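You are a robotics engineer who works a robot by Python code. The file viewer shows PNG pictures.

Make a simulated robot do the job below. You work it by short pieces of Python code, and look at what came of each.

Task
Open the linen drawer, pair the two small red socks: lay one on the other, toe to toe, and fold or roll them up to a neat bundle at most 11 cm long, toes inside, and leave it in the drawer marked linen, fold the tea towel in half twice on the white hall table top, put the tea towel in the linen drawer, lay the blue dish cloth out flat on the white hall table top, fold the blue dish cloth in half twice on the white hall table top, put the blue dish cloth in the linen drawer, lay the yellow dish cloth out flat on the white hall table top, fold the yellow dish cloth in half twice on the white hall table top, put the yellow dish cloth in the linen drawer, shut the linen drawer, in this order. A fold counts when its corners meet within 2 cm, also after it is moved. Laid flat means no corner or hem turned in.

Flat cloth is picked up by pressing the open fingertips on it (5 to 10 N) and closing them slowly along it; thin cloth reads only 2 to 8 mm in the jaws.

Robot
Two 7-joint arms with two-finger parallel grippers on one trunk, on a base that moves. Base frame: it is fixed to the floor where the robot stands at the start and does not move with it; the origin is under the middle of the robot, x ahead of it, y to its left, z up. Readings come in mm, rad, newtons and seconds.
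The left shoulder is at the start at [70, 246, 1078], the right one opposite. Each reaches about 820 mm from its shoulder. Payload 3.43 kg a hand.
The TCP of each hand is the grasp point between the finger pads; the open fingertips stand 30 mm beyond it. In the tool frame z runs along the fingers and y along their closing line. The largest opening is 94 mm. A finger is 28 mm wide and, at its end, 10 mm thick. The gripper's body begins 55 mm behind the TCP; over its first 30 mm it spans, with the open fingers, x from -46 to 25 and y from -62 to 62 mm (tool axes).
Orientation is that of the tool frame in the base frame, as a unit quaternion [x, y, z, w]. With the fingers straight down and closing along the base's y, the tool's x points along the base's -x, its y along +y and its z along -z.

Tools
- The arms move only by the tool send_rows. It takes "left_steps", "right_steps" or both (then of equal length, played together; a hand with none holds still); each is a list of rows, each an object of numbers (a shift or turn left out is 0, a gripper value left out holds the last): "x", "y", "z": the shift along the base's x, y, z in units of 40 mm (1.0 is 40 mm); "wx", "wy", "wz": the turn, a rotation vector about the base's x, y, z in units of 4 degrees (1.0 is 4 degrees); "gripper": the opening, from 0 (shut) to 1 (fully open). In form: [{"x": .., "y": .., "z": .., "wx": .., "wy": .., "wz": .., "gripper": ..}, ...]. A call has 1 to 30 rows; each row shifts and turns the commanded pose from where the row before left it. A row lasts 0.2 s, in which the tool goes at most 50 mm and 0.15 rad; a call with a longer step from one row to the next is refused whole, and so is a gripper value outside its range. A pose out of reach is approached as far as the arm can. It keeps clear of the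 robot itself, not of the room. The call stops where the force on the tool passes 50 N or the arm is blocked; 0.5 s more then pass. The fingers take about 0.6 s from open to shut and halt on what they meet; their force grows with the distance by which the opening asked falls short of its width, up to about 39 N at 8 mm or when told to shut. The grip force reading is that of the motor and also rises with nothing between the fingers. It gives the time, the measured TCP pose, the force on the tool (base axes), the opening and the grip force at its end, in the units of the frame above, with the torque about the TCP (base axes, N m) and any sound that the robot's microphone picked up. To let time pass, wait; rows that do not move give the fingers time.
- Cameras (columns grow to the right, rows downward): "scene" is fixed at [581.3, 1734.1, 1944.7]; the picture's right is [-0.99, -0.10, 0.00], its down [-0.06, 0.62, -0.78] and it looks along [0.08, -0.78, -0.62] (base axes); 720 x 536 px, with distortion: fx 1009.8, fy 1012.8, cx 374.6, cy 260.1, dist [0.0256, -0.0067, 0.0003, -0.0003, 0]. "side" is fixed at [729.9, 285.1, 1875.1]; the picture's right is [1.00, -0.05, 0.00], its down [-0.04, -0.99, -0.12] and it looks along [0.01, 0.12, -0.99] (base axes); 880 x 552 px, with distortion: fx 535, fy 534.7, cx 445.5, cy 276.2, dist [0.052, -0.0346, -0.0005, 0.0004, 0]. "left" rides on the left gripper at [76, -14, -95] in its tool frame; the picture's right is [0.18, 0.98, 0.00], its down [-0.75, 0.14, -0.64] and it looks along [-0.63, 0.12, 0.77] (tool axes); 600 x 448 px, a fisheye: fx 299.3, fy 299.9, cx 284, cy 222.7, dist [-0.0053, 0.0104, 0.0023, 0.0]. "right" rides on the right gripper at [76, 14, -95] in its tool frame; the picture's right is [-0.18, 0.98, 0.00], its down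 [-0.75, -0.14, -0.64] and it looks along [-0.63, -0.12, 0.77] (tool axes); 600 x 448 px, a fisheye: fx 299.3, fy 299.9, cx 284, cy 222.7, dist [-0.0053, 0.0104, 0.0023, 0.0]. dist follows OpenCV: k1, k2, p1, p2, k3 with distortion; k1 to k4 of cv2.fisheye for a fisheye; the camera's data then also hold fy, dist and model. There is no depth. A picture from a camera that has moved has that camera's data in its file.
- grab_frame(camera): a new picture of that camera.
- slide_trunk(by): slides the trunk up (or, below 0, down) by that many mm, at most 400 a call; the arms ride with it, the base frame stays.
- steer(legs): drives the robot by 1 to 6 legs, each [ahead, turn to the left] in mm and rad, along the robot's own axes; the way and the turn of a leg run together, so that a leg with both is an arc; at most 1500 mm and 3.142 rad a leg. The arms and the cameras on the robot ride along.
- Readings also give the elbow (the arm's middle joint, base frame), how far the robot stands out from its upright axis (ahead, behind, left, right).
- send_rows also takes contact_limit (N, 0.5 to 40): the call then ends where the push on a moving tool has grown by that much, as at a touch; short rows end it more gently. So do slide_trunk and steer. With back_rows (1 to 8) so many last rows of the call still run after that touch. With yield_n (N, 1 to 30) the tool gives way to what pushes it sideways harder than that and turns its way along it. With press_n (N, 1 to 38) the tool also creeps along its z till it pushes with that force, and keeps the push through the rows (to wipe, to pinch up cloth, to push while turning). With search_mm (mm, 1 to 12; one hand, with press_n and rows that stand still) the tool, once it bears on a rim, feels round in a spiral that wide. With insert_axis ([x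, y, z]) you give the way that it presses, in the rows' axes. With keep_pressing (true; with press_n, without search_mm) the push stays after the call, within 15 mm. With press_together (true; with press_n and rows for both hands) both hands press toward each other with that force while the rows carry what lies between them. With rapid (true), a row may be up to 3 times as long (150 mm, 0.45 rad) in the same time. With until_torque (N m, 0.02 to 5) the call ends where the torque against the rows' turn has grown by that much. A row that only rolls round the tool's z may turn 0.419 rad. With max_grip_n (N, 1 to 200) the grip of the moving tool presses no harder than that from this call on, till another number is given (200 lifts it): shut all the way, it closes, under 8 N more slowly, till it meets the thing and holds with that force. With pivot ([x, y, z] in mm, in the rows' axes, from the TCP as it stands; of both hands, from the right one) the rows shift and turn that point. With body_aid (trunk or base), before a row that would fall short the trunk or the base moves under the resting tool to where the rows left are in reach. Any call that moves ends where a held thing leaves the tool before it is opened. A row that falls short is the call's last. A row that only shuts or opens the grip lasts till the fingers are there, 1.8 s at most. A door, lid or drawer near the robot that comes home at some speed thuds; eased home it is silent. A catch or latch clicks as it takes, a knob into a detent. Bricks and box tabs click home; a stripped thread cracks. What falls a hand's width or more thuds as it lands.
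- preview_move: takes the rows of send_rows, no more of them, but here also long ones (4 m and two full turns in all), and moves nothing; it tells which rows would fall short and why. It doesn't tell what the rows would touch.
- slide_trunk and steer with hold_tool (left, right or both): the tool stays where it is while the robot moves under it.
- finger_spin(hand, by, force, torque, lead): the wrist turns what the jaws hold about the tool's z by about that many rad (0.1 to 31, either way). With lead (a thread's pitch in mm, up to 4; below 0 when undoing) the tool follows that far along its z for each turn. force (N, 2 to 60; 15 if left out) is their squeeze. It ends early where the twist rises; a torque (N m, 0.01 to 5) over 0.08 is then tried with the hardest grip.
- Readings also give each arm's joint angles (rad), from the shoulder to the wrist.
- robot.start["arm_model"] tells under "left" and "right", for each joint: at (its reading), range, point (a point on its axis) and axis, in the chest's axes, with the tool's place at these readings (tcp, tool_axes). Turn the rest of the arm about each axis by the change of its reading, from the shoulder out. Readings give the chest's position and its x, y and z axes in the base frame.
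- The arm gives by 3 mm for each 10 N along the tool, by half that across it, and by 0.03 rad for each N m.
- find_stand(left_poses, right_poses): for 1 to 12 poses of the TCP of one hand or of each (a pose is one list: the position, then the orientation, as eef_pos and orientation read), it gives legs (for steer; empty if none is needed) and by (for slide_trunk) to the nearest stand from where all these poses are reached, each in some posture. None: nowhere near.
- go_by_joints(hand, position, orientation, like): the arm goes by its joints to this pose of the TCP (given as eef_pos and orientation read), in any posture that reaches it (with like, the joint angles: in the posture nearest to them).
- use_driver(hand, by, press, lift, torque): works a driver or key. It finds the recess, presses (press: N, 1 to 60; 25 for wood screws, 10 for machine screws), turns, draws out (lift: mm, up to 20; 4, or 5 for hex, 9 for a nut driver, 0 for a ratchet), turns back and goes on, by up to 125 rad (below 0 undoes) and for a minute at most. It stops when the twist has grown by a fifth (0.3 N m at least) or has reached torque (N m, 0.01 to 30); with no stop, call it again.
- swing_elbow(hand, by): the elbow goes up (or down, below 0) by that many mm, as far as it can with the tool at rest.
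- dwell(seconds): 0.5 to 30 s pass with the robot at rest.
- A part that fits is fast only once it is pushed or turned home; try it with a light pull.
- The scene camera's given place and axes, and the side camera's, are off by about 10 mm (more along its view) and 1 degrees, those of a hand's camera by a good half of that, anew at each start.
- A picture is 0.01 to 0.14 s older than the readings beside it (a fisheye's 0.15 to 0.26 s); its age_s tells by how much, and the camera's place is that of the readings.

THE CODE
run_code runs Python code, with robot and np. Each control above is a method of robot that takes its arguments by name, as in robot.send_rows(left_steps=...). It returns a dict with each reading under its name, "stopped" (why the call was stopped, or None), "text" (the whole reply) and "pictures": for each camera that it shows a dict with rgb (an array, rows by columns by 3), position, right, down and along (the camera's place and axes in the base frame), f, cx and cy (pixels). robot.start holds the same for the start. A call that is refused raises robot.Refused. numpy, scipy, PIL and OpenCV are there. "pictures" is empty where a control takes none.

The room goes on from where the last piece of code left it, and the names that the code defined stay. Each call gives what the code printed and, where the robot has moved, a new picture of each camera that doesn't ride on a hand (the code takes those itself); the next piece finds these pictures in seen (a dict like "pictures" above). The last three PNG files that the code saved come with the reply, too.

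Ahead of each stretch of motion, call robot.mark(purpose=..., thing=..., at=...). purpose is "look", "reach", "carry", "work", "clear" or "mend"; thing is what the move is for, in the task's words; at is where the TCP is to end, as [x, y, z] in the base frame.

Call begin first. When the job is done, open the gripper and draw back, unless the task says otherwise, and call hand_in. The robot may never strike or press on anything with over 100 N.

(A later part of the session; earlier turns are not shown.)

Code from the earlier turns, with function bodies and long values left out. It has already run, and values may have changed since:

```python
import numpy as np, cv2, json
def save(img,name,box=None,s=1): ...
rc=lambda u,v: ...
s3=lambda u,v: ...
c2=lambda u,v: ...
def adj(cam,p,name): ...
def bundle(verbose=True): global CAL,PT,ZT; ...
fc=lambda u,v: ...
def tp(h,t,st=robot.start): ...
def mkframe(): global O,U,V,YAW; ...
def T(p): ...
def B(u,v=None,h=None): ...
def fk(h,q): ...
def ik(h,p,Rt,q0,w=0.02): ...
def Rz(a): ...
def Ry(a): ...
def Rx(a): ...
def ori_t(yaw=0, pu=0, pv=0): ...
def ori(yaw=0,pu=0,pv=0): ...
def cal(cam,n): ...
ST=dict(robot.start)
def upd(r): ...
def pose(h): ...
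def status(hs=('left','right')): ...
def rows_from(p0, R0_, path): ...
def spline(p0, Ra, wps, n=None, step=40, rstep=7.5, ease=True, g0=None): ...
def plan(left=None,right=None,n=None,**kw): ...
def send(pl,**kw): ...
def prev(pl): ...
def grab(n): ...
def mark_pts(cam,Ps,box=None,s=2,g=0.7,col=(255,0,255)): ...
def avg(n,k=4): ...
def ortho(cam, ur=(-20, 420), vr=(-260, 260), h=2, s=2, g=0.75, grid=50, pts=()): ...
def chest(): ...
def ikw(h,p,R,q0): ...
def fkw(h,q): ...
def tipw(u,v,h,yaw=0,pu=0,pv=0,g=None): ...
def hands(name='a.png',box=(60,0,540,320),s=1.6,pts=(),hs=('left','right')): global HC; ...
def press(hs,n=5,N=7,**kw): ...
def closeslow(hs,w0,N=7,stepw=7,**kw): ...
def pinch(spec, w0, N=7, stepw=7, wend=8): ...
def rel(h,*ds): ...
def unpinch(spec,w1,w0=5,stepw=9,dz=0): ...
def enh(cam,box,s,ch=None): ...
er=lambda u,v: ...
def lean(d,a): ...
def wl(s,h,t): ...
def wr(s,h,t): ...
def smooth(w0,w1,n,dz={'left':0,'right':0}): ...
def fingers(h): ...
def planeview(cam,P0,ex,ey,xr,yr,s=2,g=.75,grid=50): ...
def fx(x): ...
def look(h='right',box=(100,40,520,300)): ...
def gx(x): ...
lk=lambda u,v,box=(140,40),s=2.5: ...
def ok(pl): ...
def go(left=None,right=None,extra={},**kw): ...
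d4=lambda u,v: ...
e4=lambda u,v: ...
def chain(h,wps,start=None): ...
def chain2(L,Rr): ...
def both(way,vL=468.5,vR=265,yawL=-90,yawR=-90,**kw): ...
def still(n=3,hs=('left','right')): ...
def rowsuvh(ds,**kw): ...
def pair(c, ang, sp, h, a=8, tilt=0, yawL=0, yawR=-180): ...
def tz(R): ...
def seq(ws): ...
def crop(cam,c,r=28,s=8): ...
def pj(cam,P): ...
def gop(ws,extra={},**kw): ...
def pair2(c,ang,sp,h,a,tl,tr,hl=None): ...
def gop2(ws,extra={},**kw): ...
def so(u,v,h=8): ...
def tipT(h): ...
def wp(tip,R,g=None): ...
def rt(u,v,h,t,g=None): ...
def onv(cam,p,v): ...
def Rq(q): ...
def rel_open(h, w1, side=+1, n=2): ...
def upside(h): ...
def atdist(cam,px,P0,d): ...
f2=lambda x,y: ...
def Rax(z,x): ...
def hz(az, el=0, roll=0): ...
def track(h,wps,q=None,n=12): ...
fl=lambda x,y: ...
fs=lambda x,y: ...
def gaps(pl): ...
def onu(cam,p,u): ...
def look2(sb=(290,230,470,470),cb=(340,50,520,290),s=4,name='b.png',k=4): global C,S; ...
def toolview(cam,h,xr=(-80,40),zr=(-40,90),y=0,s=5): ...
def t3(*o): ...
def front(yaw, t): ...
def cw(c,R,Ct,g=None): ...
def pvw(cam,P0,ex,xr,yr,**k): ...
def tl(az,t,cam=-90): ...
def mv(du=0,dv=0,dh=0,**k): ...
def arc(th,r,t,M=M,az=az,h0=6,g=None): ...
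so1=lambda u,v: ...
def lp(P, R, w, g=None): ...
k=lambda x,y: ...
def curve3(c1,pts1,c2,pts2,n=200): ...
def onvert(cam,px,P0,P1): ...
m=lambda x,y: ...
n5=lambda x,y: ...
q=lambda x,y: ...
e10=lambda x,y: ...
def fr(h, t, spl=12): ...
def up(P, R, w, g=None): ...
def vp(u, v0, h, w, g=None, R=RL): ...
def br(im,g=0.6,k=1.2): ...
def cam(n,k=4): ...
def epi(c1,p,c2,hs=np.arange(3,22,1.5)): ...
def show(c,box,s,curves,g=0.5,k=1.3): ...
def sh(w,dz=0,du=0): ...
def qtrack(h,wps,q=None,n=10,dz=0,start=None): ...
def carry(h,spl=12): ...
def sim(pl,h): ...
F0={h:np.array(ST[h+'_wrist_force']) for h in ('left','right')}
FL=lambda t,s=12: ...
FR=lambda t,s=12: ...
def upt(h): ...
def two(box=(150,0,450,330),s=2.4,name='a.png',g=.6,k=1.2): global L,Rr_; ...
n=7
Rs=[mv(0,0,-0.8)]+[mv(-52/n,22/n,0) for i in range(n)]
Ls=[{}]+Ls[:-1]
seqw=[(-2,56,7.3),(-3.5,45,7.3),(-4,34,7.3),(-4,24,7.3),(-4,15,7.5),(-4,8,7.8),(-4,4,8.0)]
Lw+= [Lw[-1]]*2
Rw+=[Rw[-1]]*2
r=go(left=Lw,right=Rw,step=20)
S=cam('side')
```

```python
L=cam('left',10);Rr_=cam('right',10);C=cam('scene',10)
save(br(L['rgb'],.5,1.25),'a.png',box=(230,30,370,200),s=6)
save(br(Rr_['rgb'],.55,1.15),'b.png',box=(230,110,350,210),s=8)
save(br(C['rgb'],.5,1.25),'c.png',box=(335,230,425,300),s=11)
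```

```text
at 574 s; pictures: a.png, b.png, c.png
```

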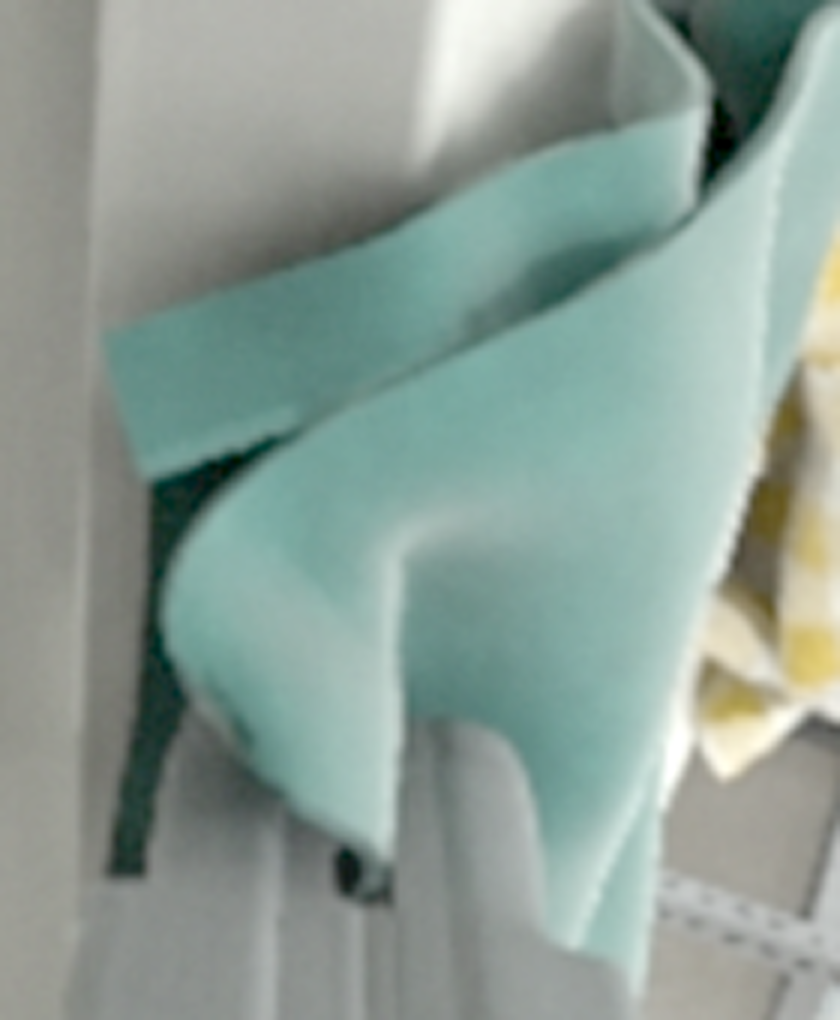

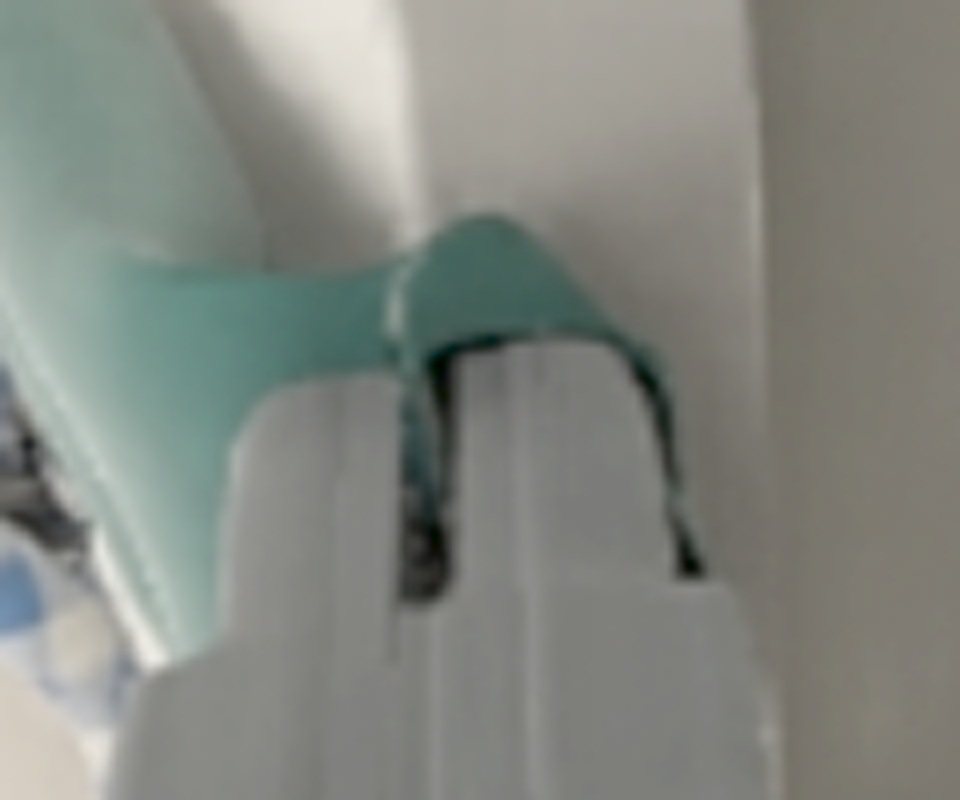

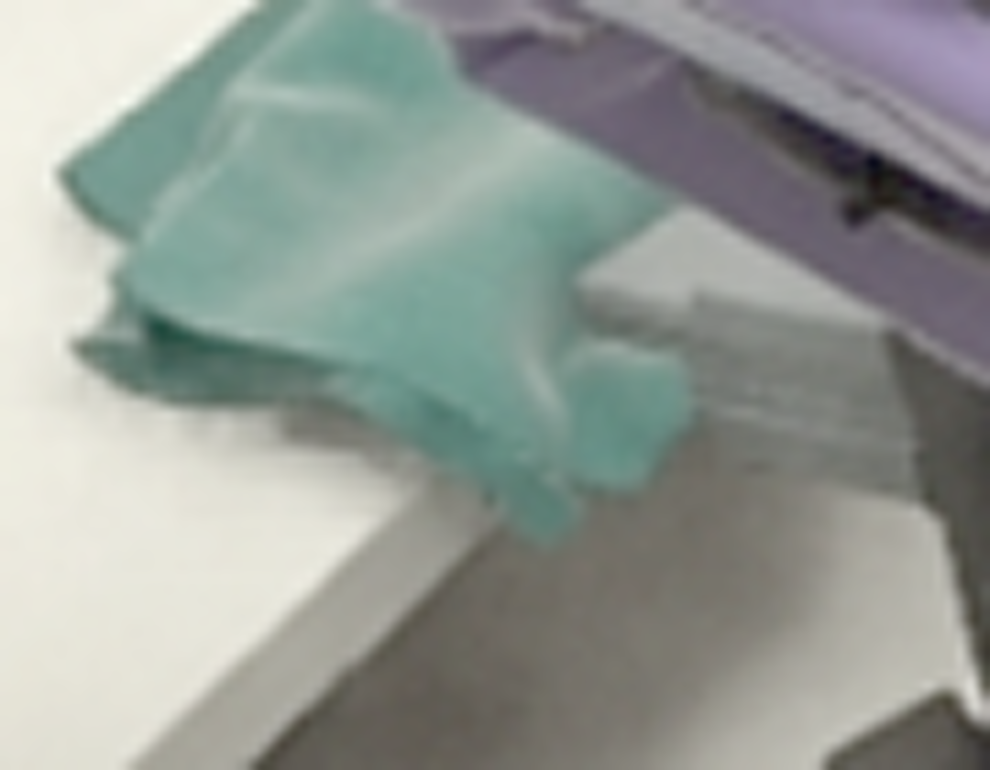

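```python
def exact(left=None,right=None,**kw):
    pl={}
    for h,w in (('left',left),('right',right)):
        if w is not None: pl[h+'_steps']=rows_from(*pose(h),w)
    return pl
print({h:np.round(upt(h)[1],1) for h in ('left','right')})
seq=[(-8,4.5,8),(-9,4.5,14),(-10,4.5,20),(-14,4,22),(-22,3,22),(-30,3,22),(-38,6,22),(-40,18,22)]
Lw=[lp((u,9.8+0.2*(-8-u),h),FL(70),w) for u,h,w in seq]; Rw=[lp((u,-71.8-0.2*(-8-u),h-0.5),FR(70),w) for u,h,w in seq]
pl=exact(Lw,Rw); print(pl['left_steps'][:3], ok(pl))
```

```text
{'left': array([-7.4,  9.8,  4.7]), 'right': array([ -7.8, -71.8,   4.1])}
[{'x': 0.008307619607003857, 'y': -0.007730481338025186, 'z': 0.06379439337961515, 'wx': -0.03872442631244291, 'wy': -0.07474347561581611, 'wz': -0.06367927219501193, 'gripper': 0.0851063829787234}, {'x': -7.235637166331798e-05, 'y': -0.00033777777686481156, 'z': 0.07047694655894361, 'wx': 0.0, 'wy': 0.0, 'wz': 0.0, 'gripper': 0.14893617021276595}, {'x': -7.235637166047582e-05, 'y': -0.00033777777686481156, 'z': 0.07047694655894361, 'wx': 0.0, 'wy': 0.0, 'wz': 0.0, 'gripper': 0.2127659574468085}] True
at 574 s; pictures: scene, side
```

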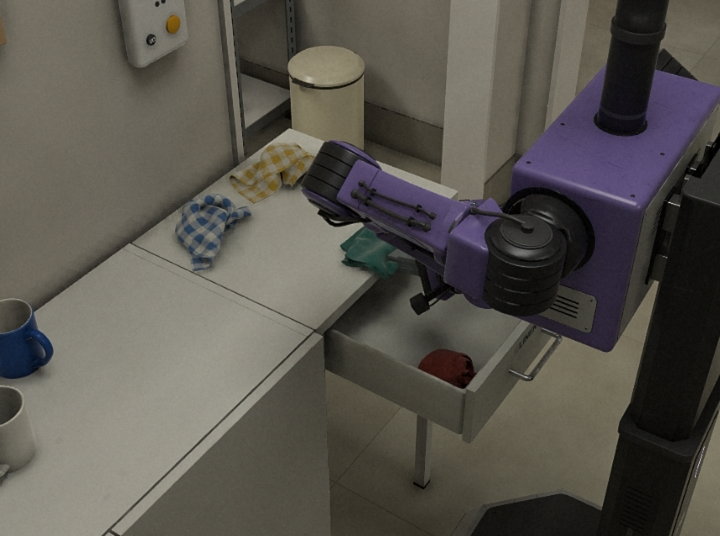

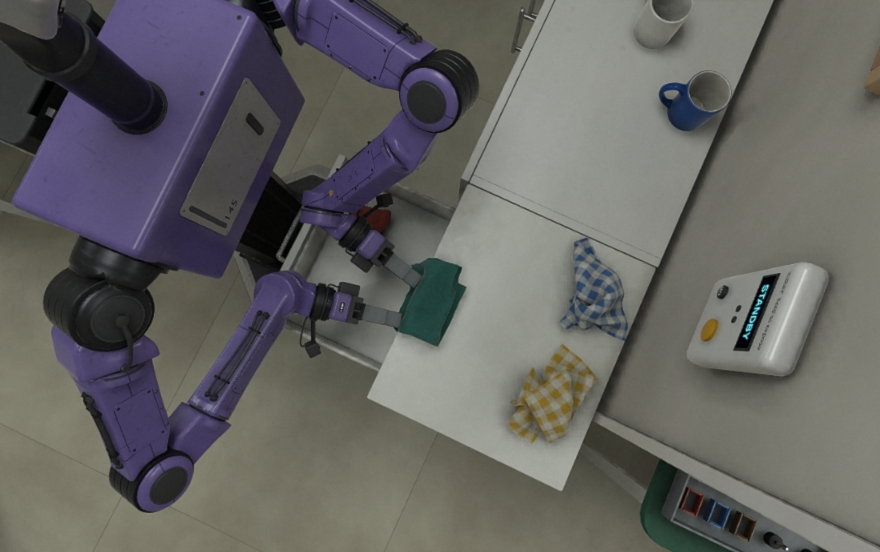

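```python
robot.mark(purpose='mend',thing='tea towel',at=[float(x) for x in Lw[-2][0]])
pl=exact(Lw[:-1],Rw[:-1]); r=send(pl); status()
two()
S=cam('side');save(br(ortho(S,ur=(-60,200),vr=(-160,120),h=8,s=3)),'c.png')
C=cam('scene',6);save(br(C['rgb'],.5,1.25),'b.png',box=(335,230,425,300),s=11)
```

```text
left tcp [-59.4  20.5  26.2] tip [-31.8  14.8  15.9] z [ 0.92 -0.19 -0.34] x [0.2  0.98 0.  ] F [ 1.9  0.1 -0.6] w 23.0 g 0.0 q [ 1.58 -0.08  0.73  2.17 -2.2  -2.26  1.67]
right tcp [-59.2 -83.4  26.3] tip [-31.6 -77.5  16.1] z [ 0.92  0.2  -0.34] x [ 0.21 -0.98  0.01] F [ 0.7 -2.7  3.5] w 23.0 g 0.0 q [ 0.52  1.03  1.47  2.43 -1.29  1.58  2.77]
t 575.5 stopped None chest [-413.   28.  329.]
at 576 s; pictures: scene, side, a.png, c.png, b.png
```

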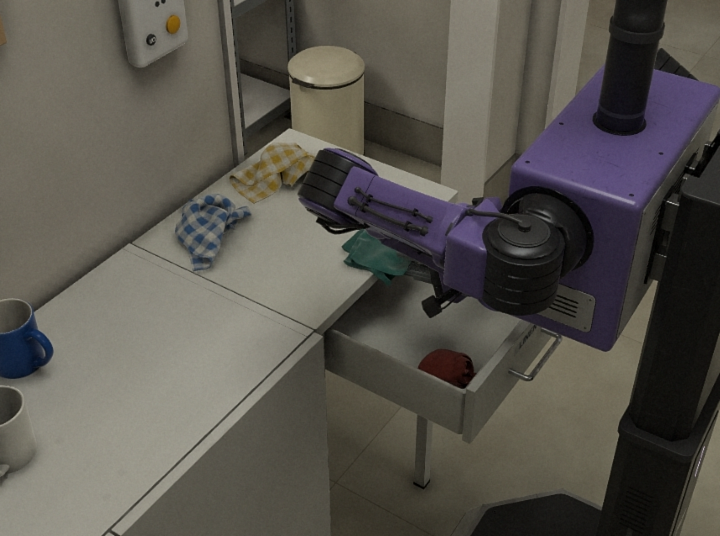

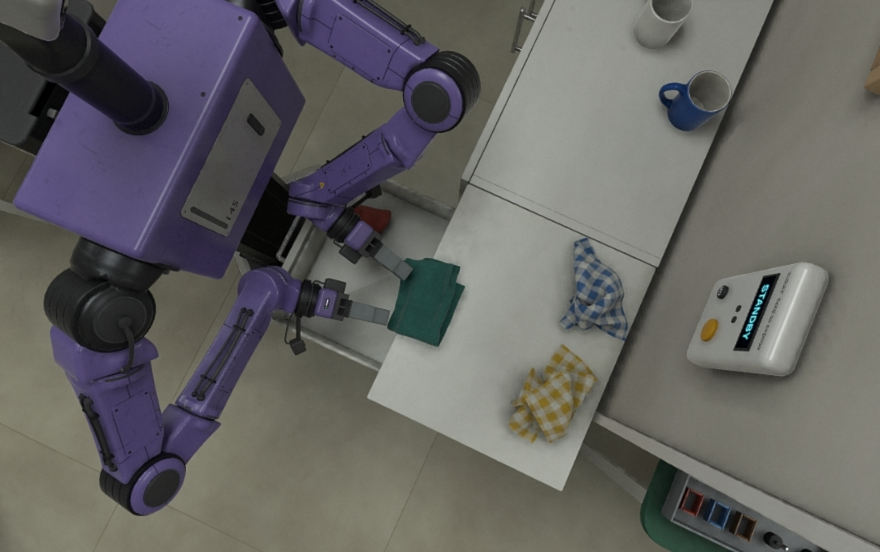

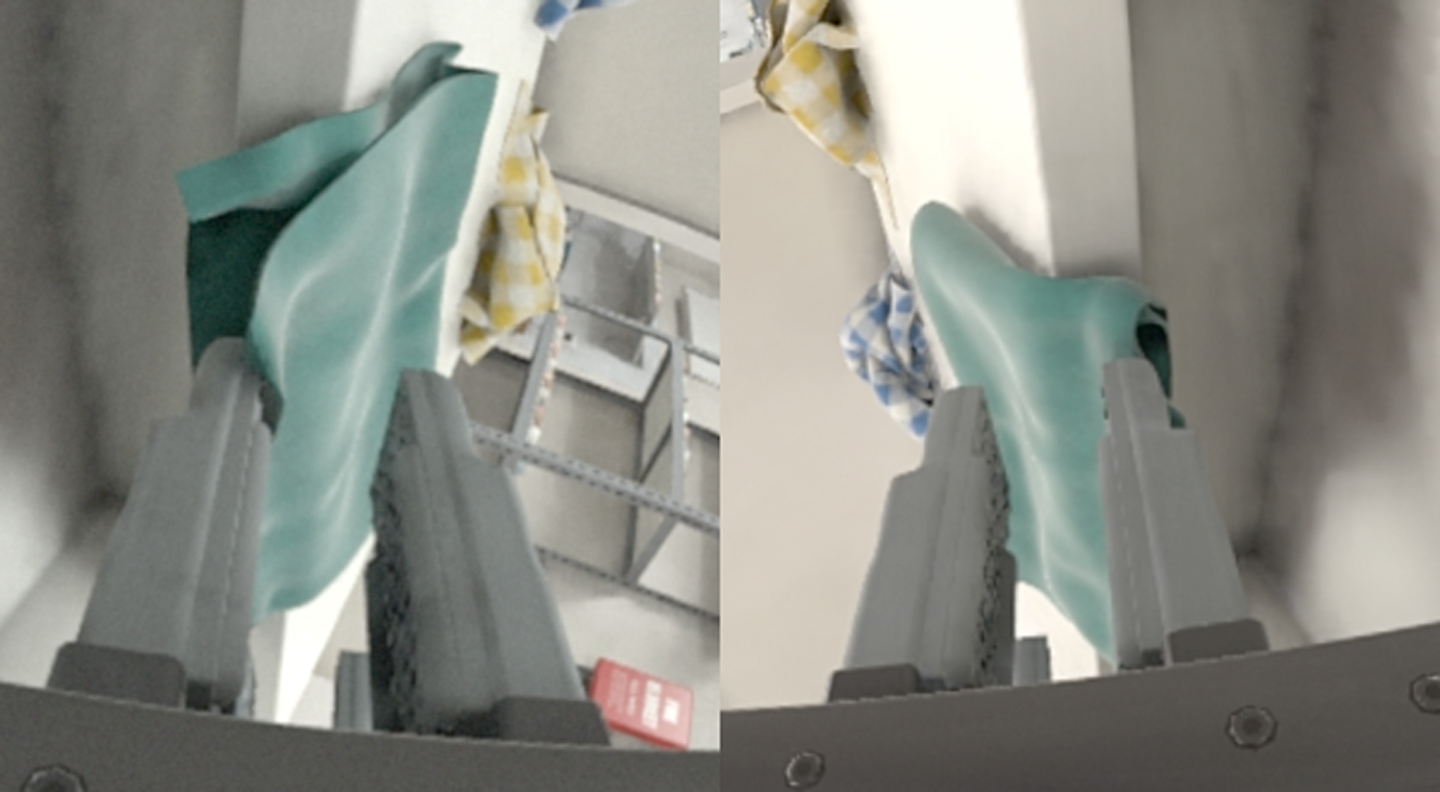

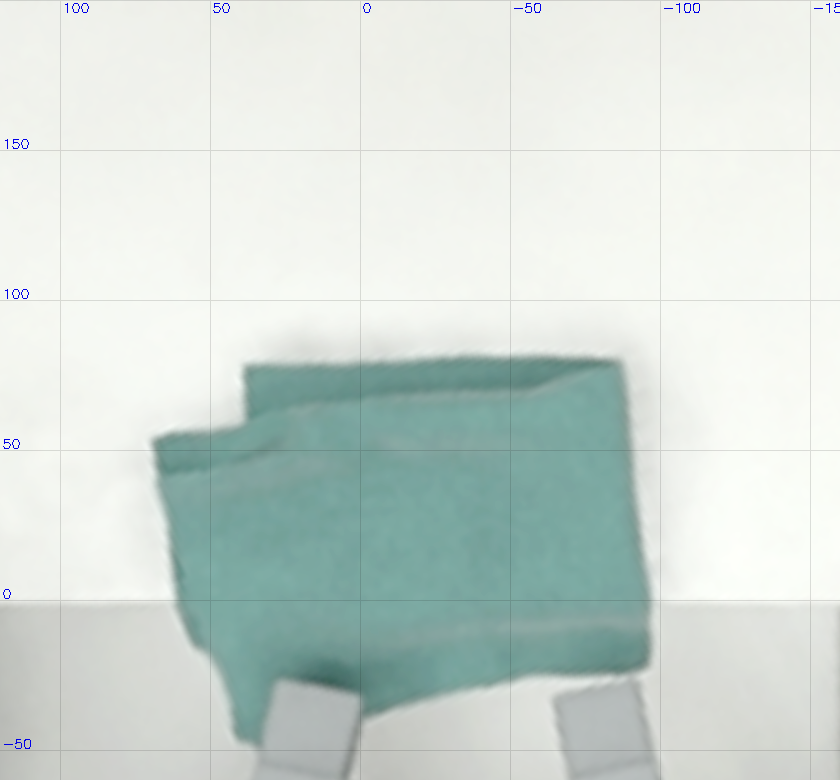

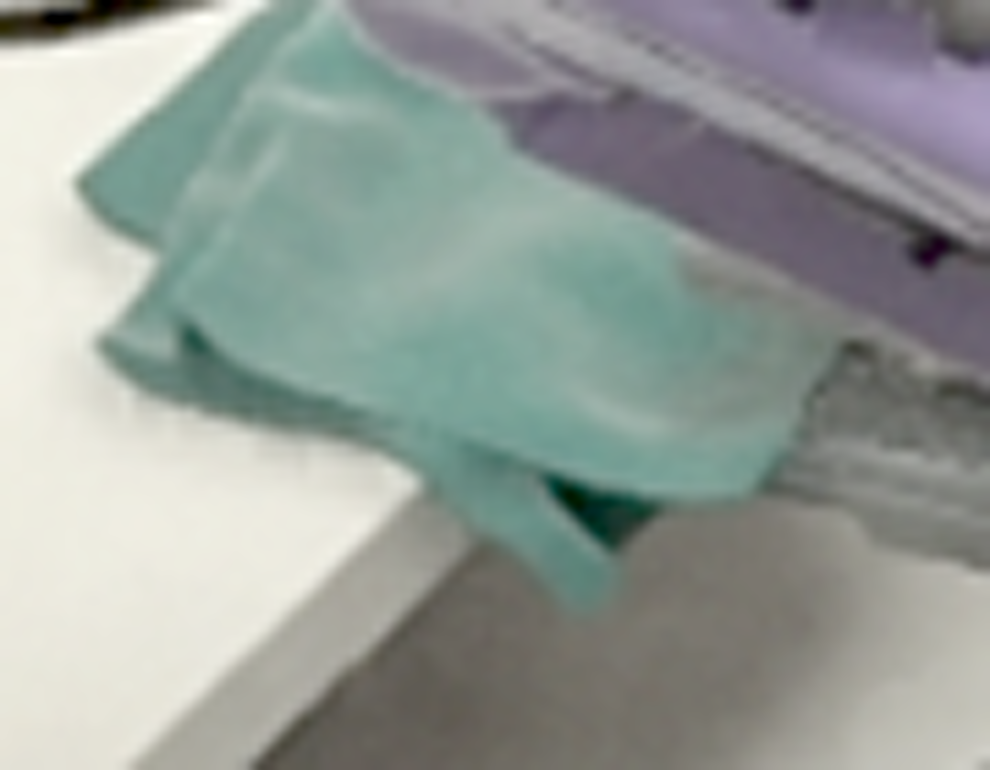

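```python
print('C',t3((L,(224,72)),(C,(388.6,285.6))))
print('C2',t3((L,(229,92)),(C,(391.3,282))))
for v in (40,25,10): print('left dark edge',v,[np.round(T(onv(L,p,v)),1) for p in ((228,100),(229,125),(231,150))])
for v in (-95,-85,-70,-55): print('right hems',v,[np.round(T(onv(Rr_,p,v)),1) for p in ((335,127),(338,150),(338,165),(343,176))])
save(br(L['rgb'],.5,1.25),'a.png',box=(200,30,340,200),s=6)
save(br(Rr_['rgb'],.55,1.15),'b.png',box=(250,100,370,200),s=8)
```

```text
C (array([-29.3,  55.4, -15.7]), array([0.8, 0.8]))
C2 (array([-29.6,  47.2, -13.3]), array([1., 1.]))
left dark edge 40 [array([-473.5, -625.1, -862.6]), array([-489.3, -633.3, -851.7]), array([-501.3, -639.5, -843.1])]
left dark edge 25 [array([-444.5, -627. , -877.3]), array([-464.1, -637.1, -863.8]), array([-479.1, -644.9, -853.2])]
left dark edge 10 [array([-415.4, -628.8, -892.1]), array([-438.9, -641. , -875.9]), array([-456.8, -650.3, -863.2])]
right hems -95 [array([-410.5, -744.5, -861.8]), array([-425.9, -752.5, -853.8]), array([-434.1, -756.7, -848.7]), array([-440.3, -759.9, -847.3])]
right hems -85 [array([-403.4, -729.6, -869.1]), array([-420.5, -738.5, -860.2]), array([-429.7, -743.2, -854.5]), array([-436.7, -746.8, -852.8])]
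right hems -70 [array([-392.7, -707.2, -880. ]), array([-412.6, -717.5, -869.7]), array([-423.2, -722.9, -863.1]), array([-431.3, -727.1, -861.1])]
right hems -55 [array([-382. , -684.7, -890.9]), array([-404.7, -696.5, -879.2]), array([-416.7, -702.7, -871.7]), array([-425.9, -707.5, -869.5])]
at 576 s; pictures: a.png, b.png
```

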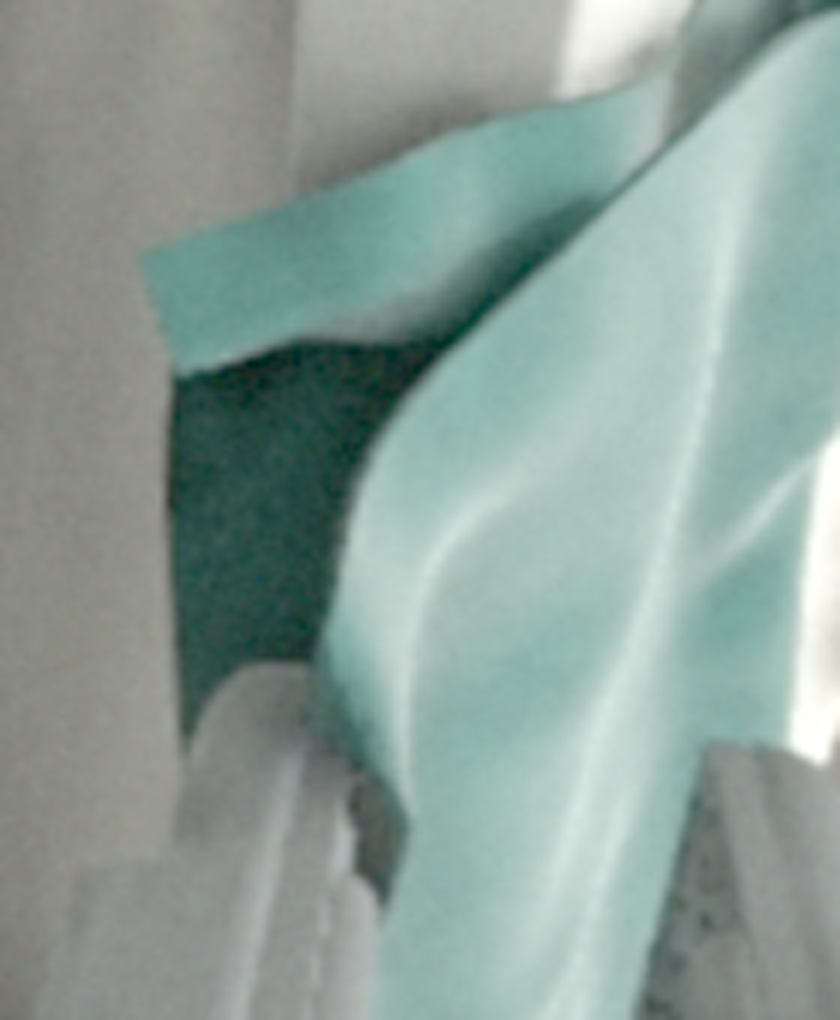

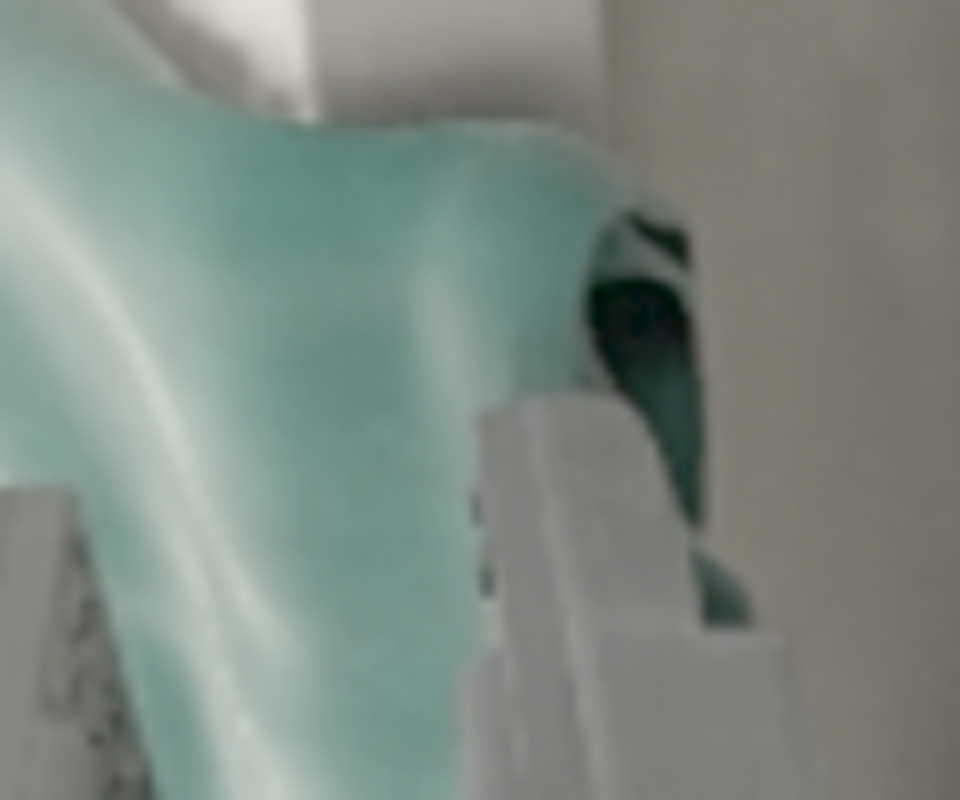

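```python
print([np.round(onv(L,p,v),1) for v,p in ((40,(228,100)),(25,(229,125)),(10,(231,150)))], [np.round(onv(Rr_,p,v),1) for v,p in ((-92,(335,127)),(-75,(338,150)),(-55,(338,165)),(-30,(343,176)))])
seq=[(-43,1,28,71),(-49,-6,36,72),(-49,-16,44,74),(-43,-25,52,75),(-32,-29,58,76),(-18,-29,60,76),(-7,-28,60,76),(-4,-27,60,76)]
Lw=[lp((u,12+0.2*(-4-u),h),FL(t),w) for u,h,w,t in seq]; Rw=[lp((u,-72-0.2*(-4-u),h),FR(t),w) for u,h,w,t in seq]
pl=exact(Lw,Rw)
if ok(pl):
    robot.mark(purpose='mend',thing='tea towel',at=[float(x) for x in Lw[-1][0]])
    r=send(pl); status()
two()
```

```text
[array([-25.2,  40. , -15.7]), array([-22.4,  25. , -16.9]), array([-22. ,  10. , -16.3])] [array([-20.2, -92. , -17.1]), array([-19.2, -75. , -19.6]), array([-10.4, -55. , -24.8]), array([  2.3, -30. , -36.5])]
left tcp [-25.6  16.2   9.1] tip [ 2.9 10.2  1.8] z [ 0.95 -0.2  -0.24] x [0.21 0.98 0.02] F [ 2.4 -0.1  0.3] w 60.8 g 0.1 q [ 1.56 -0.13  0.65  2.03 -2.3  -2.21  1.69]
right tcp [-25.1 -75.6   9.7] tip [  3.3 -69.9   2.1] z [ 0.95  0.19 -0.25] x [ 0.2  -0.98  0.02] F [-0.1 -2.8  3.7] w 60.8 g 0.0 q [ 0.53  0.95  1.49  2.27 -1.34  1.53  2.86]
t 578.5 stopped None chest [-413.   28.  330.]
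at 578 s; pictures: scene, side, a.png
```

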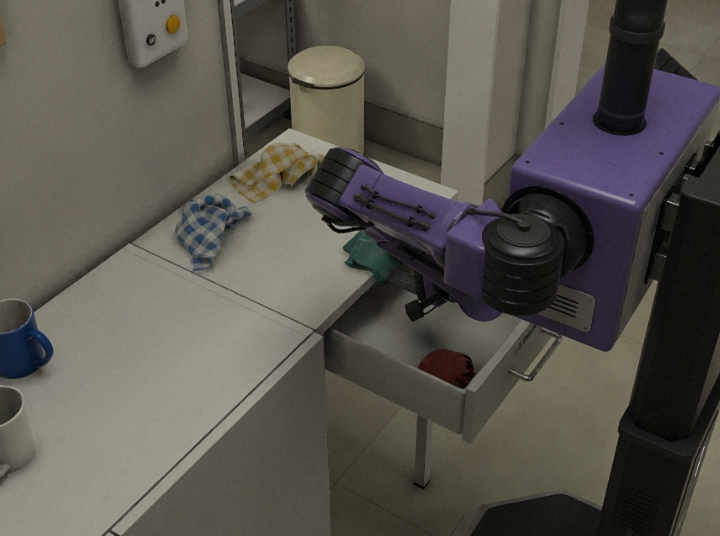

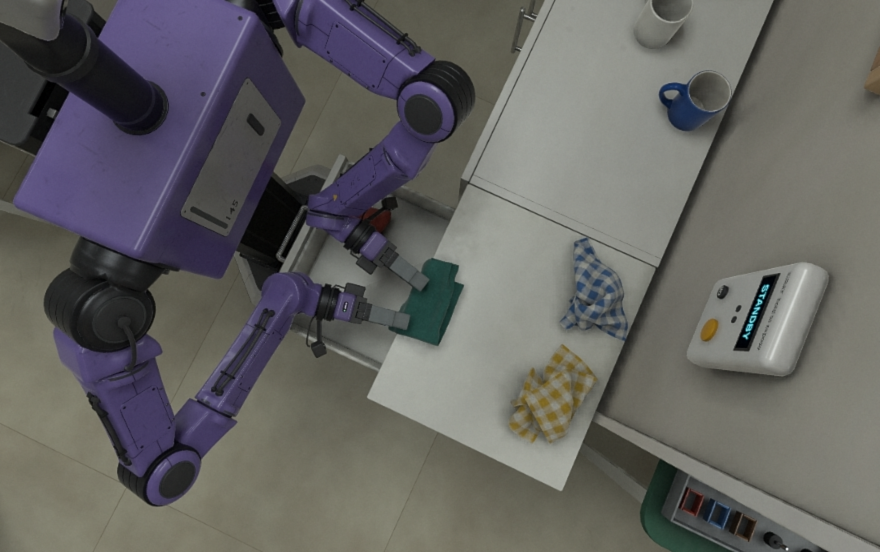

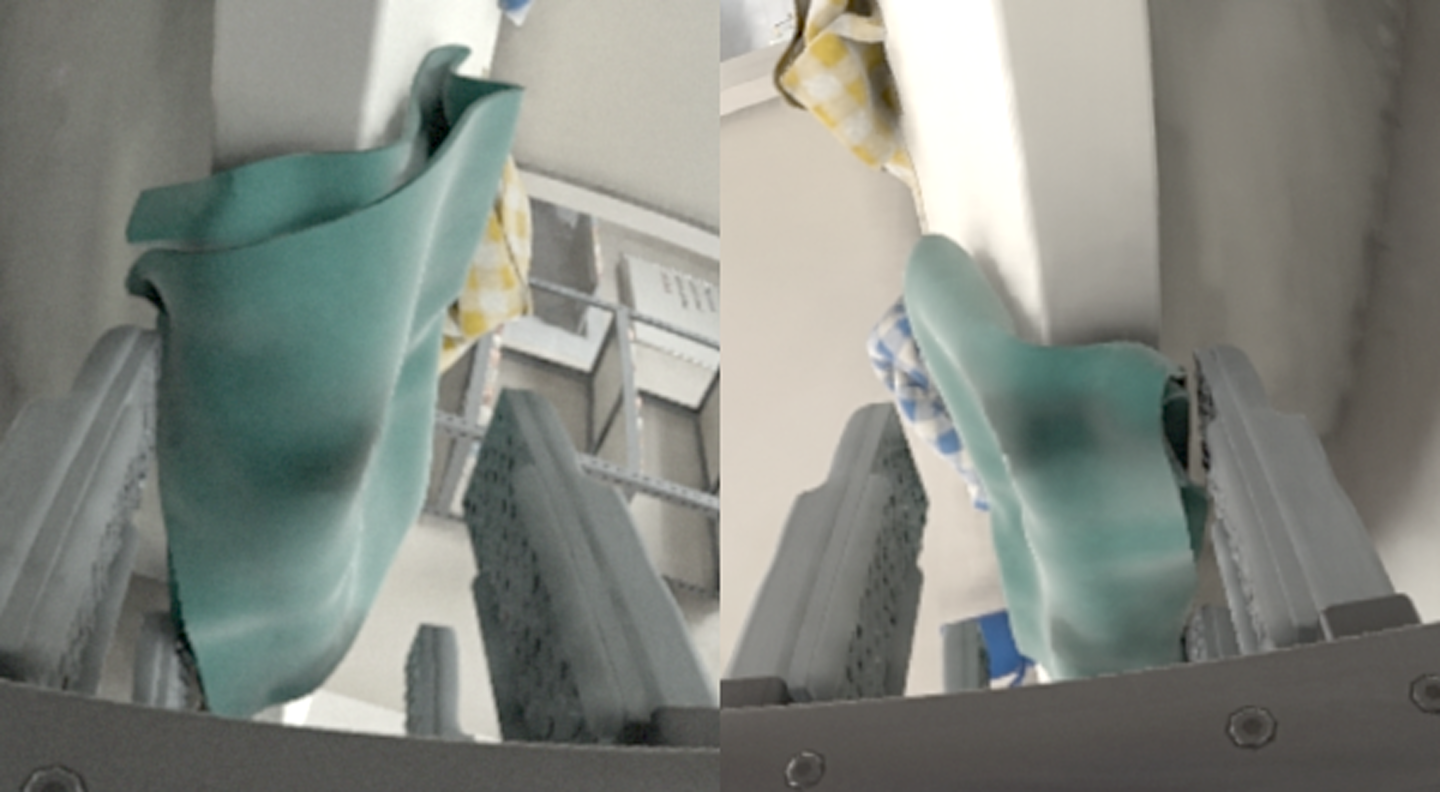

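```python
S=cam('side');C=cam('scene',6)
print([np.round(onv(L,p,v),1) for v,p in ((55,(208,79)),(47,(203,100)),(40,(203,118)),(25,(216,150)),(10,(216,190)))], [np.round(onv(Rr_,p,v),1) for v,p in ((-95,(343,153)),(-80,(345,185)),(-60,(352,205)))])
seq=[(-3,-25,60,76),(-4.5,-20,58,76),(-7,-15,54,76),(-9,-10,50,76),(-10.5,-5,46,76),(-11,0,42,76),(-11,2,40,76)]
Lw=[lp((u,12+0.1*(-4-u),h),FL(t),w) for u,h,w,t in seq]; Rw=[lp((u,-72-0.1*(-4-u),h),FR(t),w) for u,h,w,t in seq]
pl=exact(Lw,Rw)
if ok(pl):
    r=send(pl); status()
two()
S=cam('side');save(br(ortho(S,ur=(-60,200),vr=(-160,120),h=8,s=3)),'c.png')
```

```text
[array([ -8.9,  55. , -26.2]), array([-10.1,  47. , -27.9]), array([-11.1,  40. , -27.9]), array([ -9.6,  25. , -24. ]), array([-16.7,  10. , -21.7])] [array([-16.4, -95. , -18.7]), array([-20. , -80. , -18.3]), array([-15.9, -60. , -24.7])]
STOPPED stopped in row 7 (right hand): the force on the tool passed its limit at 59 N (the readings are from after the stop); the commanded pose is now the measured one
left tcp [-35.4  16.3  28.5] tip [-7.  10.3 21.2] z [ 0.95 -0.2  -0.24] x [0.21 0.98 0.02] F [3.6 0.4 0.6] w 38.9 g 0.0 q [ 1.58 -0.1   0.69  2.09 -2.26 -2.27  1.69]
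right tcp [-29.5 -76.8  11.6] tip [ -1.3 -70.5   3.4] z [ 0.94  0.21 -0.27] x [ 0.22 -0.98 -0.01] F [ 0.  -3.6  3.9] w 40.0 g 0.0 q [ 0.55  0.97  1.47  2.3  -1.3   1.51  2.88]
t 580.4 stopped stopped in row 7 (right hand): the force on the tool passed its limit at 59 N (the readings are from after the stop); the commanded pose is now the measured one chest [-414.   28.  331.]
at 581 s; hardest force stop 59 N; pictures: scene, side, a.png, c.png
```

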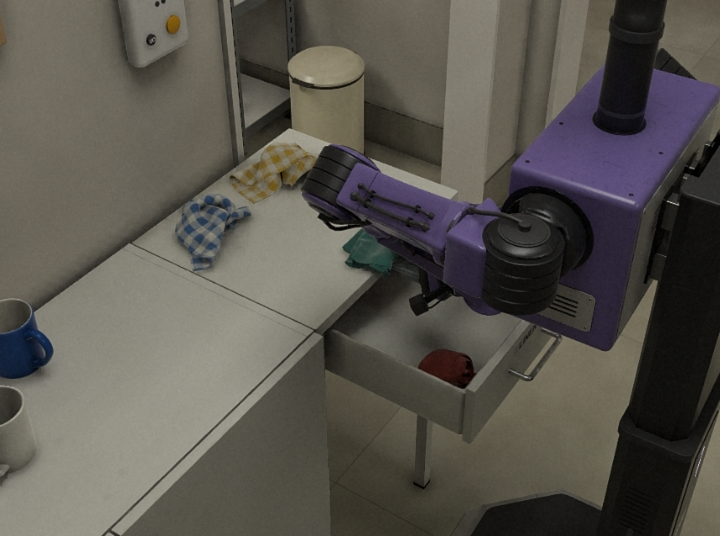

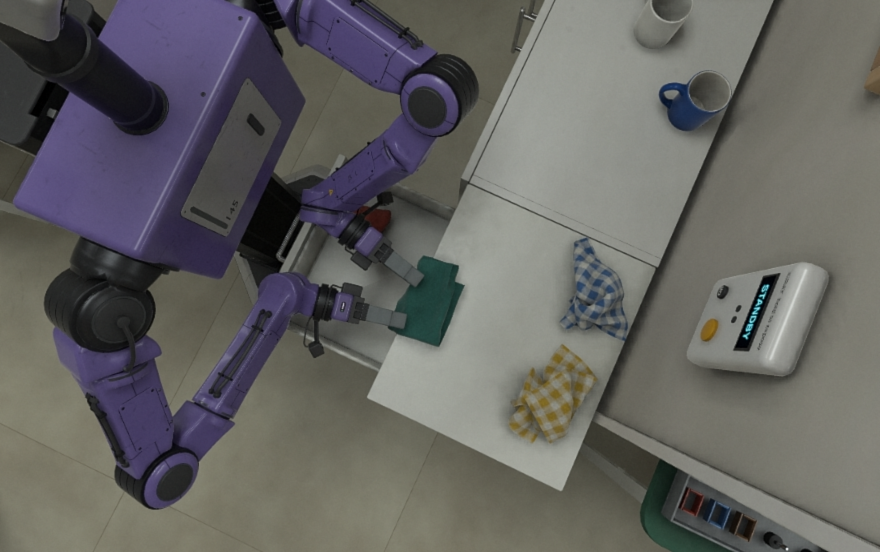

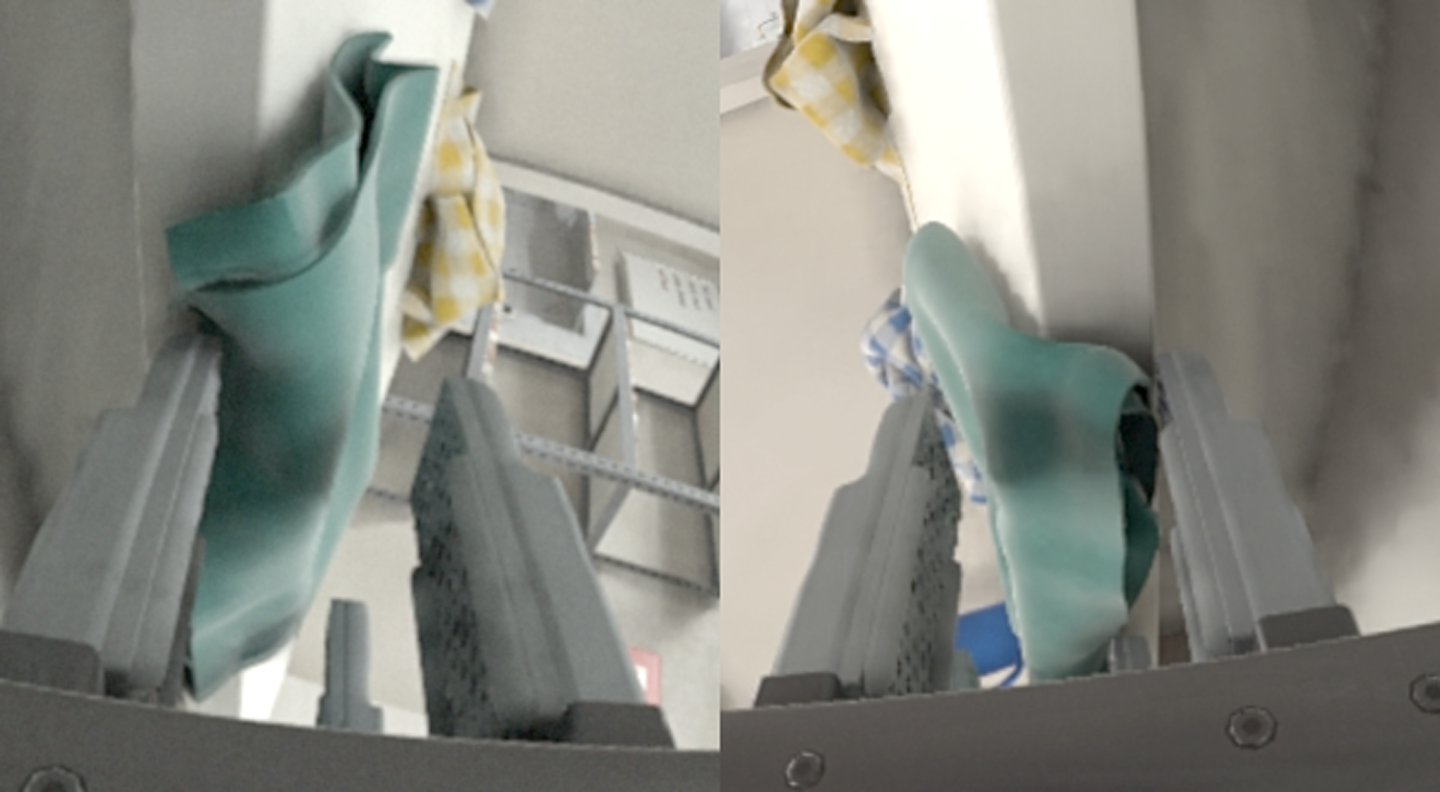

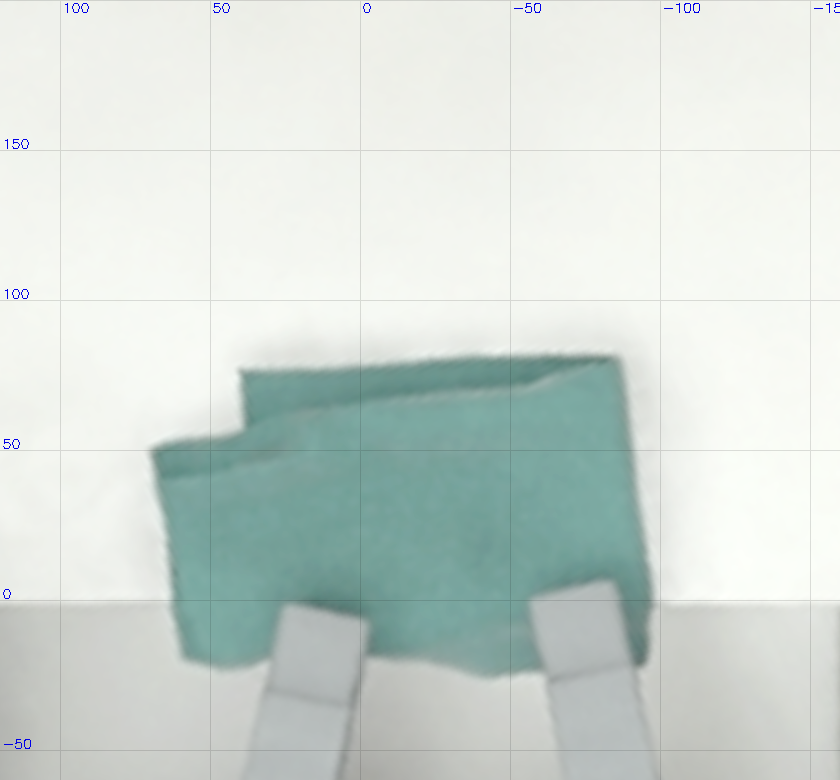

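```python
print({h:np.round(upt(h),1) for h in ('left','right')})
seqL=[(-13,-5,46,76),(-14,-14,54,75),(-14,-24,62,74),(-12,-34,68,72),(-4,-39,70,70)]
seqR=[(-9,-20,46,75),(-12,-26,54,75),(-13,-31,62,74),(-12,-36,68,72),(-4,-39,70,70)]
Lw=[lp((u,12,h),FL(t),w) for u,h,w,t in seqL]+[up((33,7,26),FL(70),70),up((44,5,22),FL(70),70)]
Rw=[lp((u,-73,h),FR(t),w) for u,h,w,t in seqR]+[up((35,-70,26),FR(70),70),up((48,-70,23),FR(70),70)]
pl=exact(Lw,Rw)
if ok(pl):
    robot.mark(purpose='mend',thing='tea towel',at=[float(x) for x in Lw[-1][0]])
    r=send(pl); status()
F0={h:np.array(ST[h+'_wrist_force']) for h in ('left','right')}
two()
S=cam('side');save(br(ortho(S,ur=(-60,200),vr=(-160,120),h=8,s=3)),'c.png')
```

```text
{'left': array([[ -2.5,   8.9,  40.1],
       [-11.5,  11.7,   2.4]]), 'right': array([[  4.1, -69.5,  22.6],
       [ -6.7, -71.5, -15.9]])}
left tcp [ 5.2 14.6 -1.8] tip [ 32.8   8.8 -12. ] z [ 0.92 -0.19 -0.34] x [ 0.2   0.98 -0.01] F [ 2.2 -0.2  0.1] w 70.9 g 0.0 q [ 1.65 -0.15  0.64  1.98 -2.35 -1.92  1.59]
right tcp [  7.7 -78.6   0.2] tip [ 35.3 -72.9 -10.1] z [ 0.92  0.19 -0.34] x [ 0.2  -0.98  0.02] F [-0.2 -2.9  3.5] w 70.9 g 0.1 q [ 0.64  0.95  1.51  2.24 -1.1   1.44  2.86]
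t 584.1 stopped None chest [-413.   28.  330.]
at 584 s; pictures: scene, side, a.png, c.png
```

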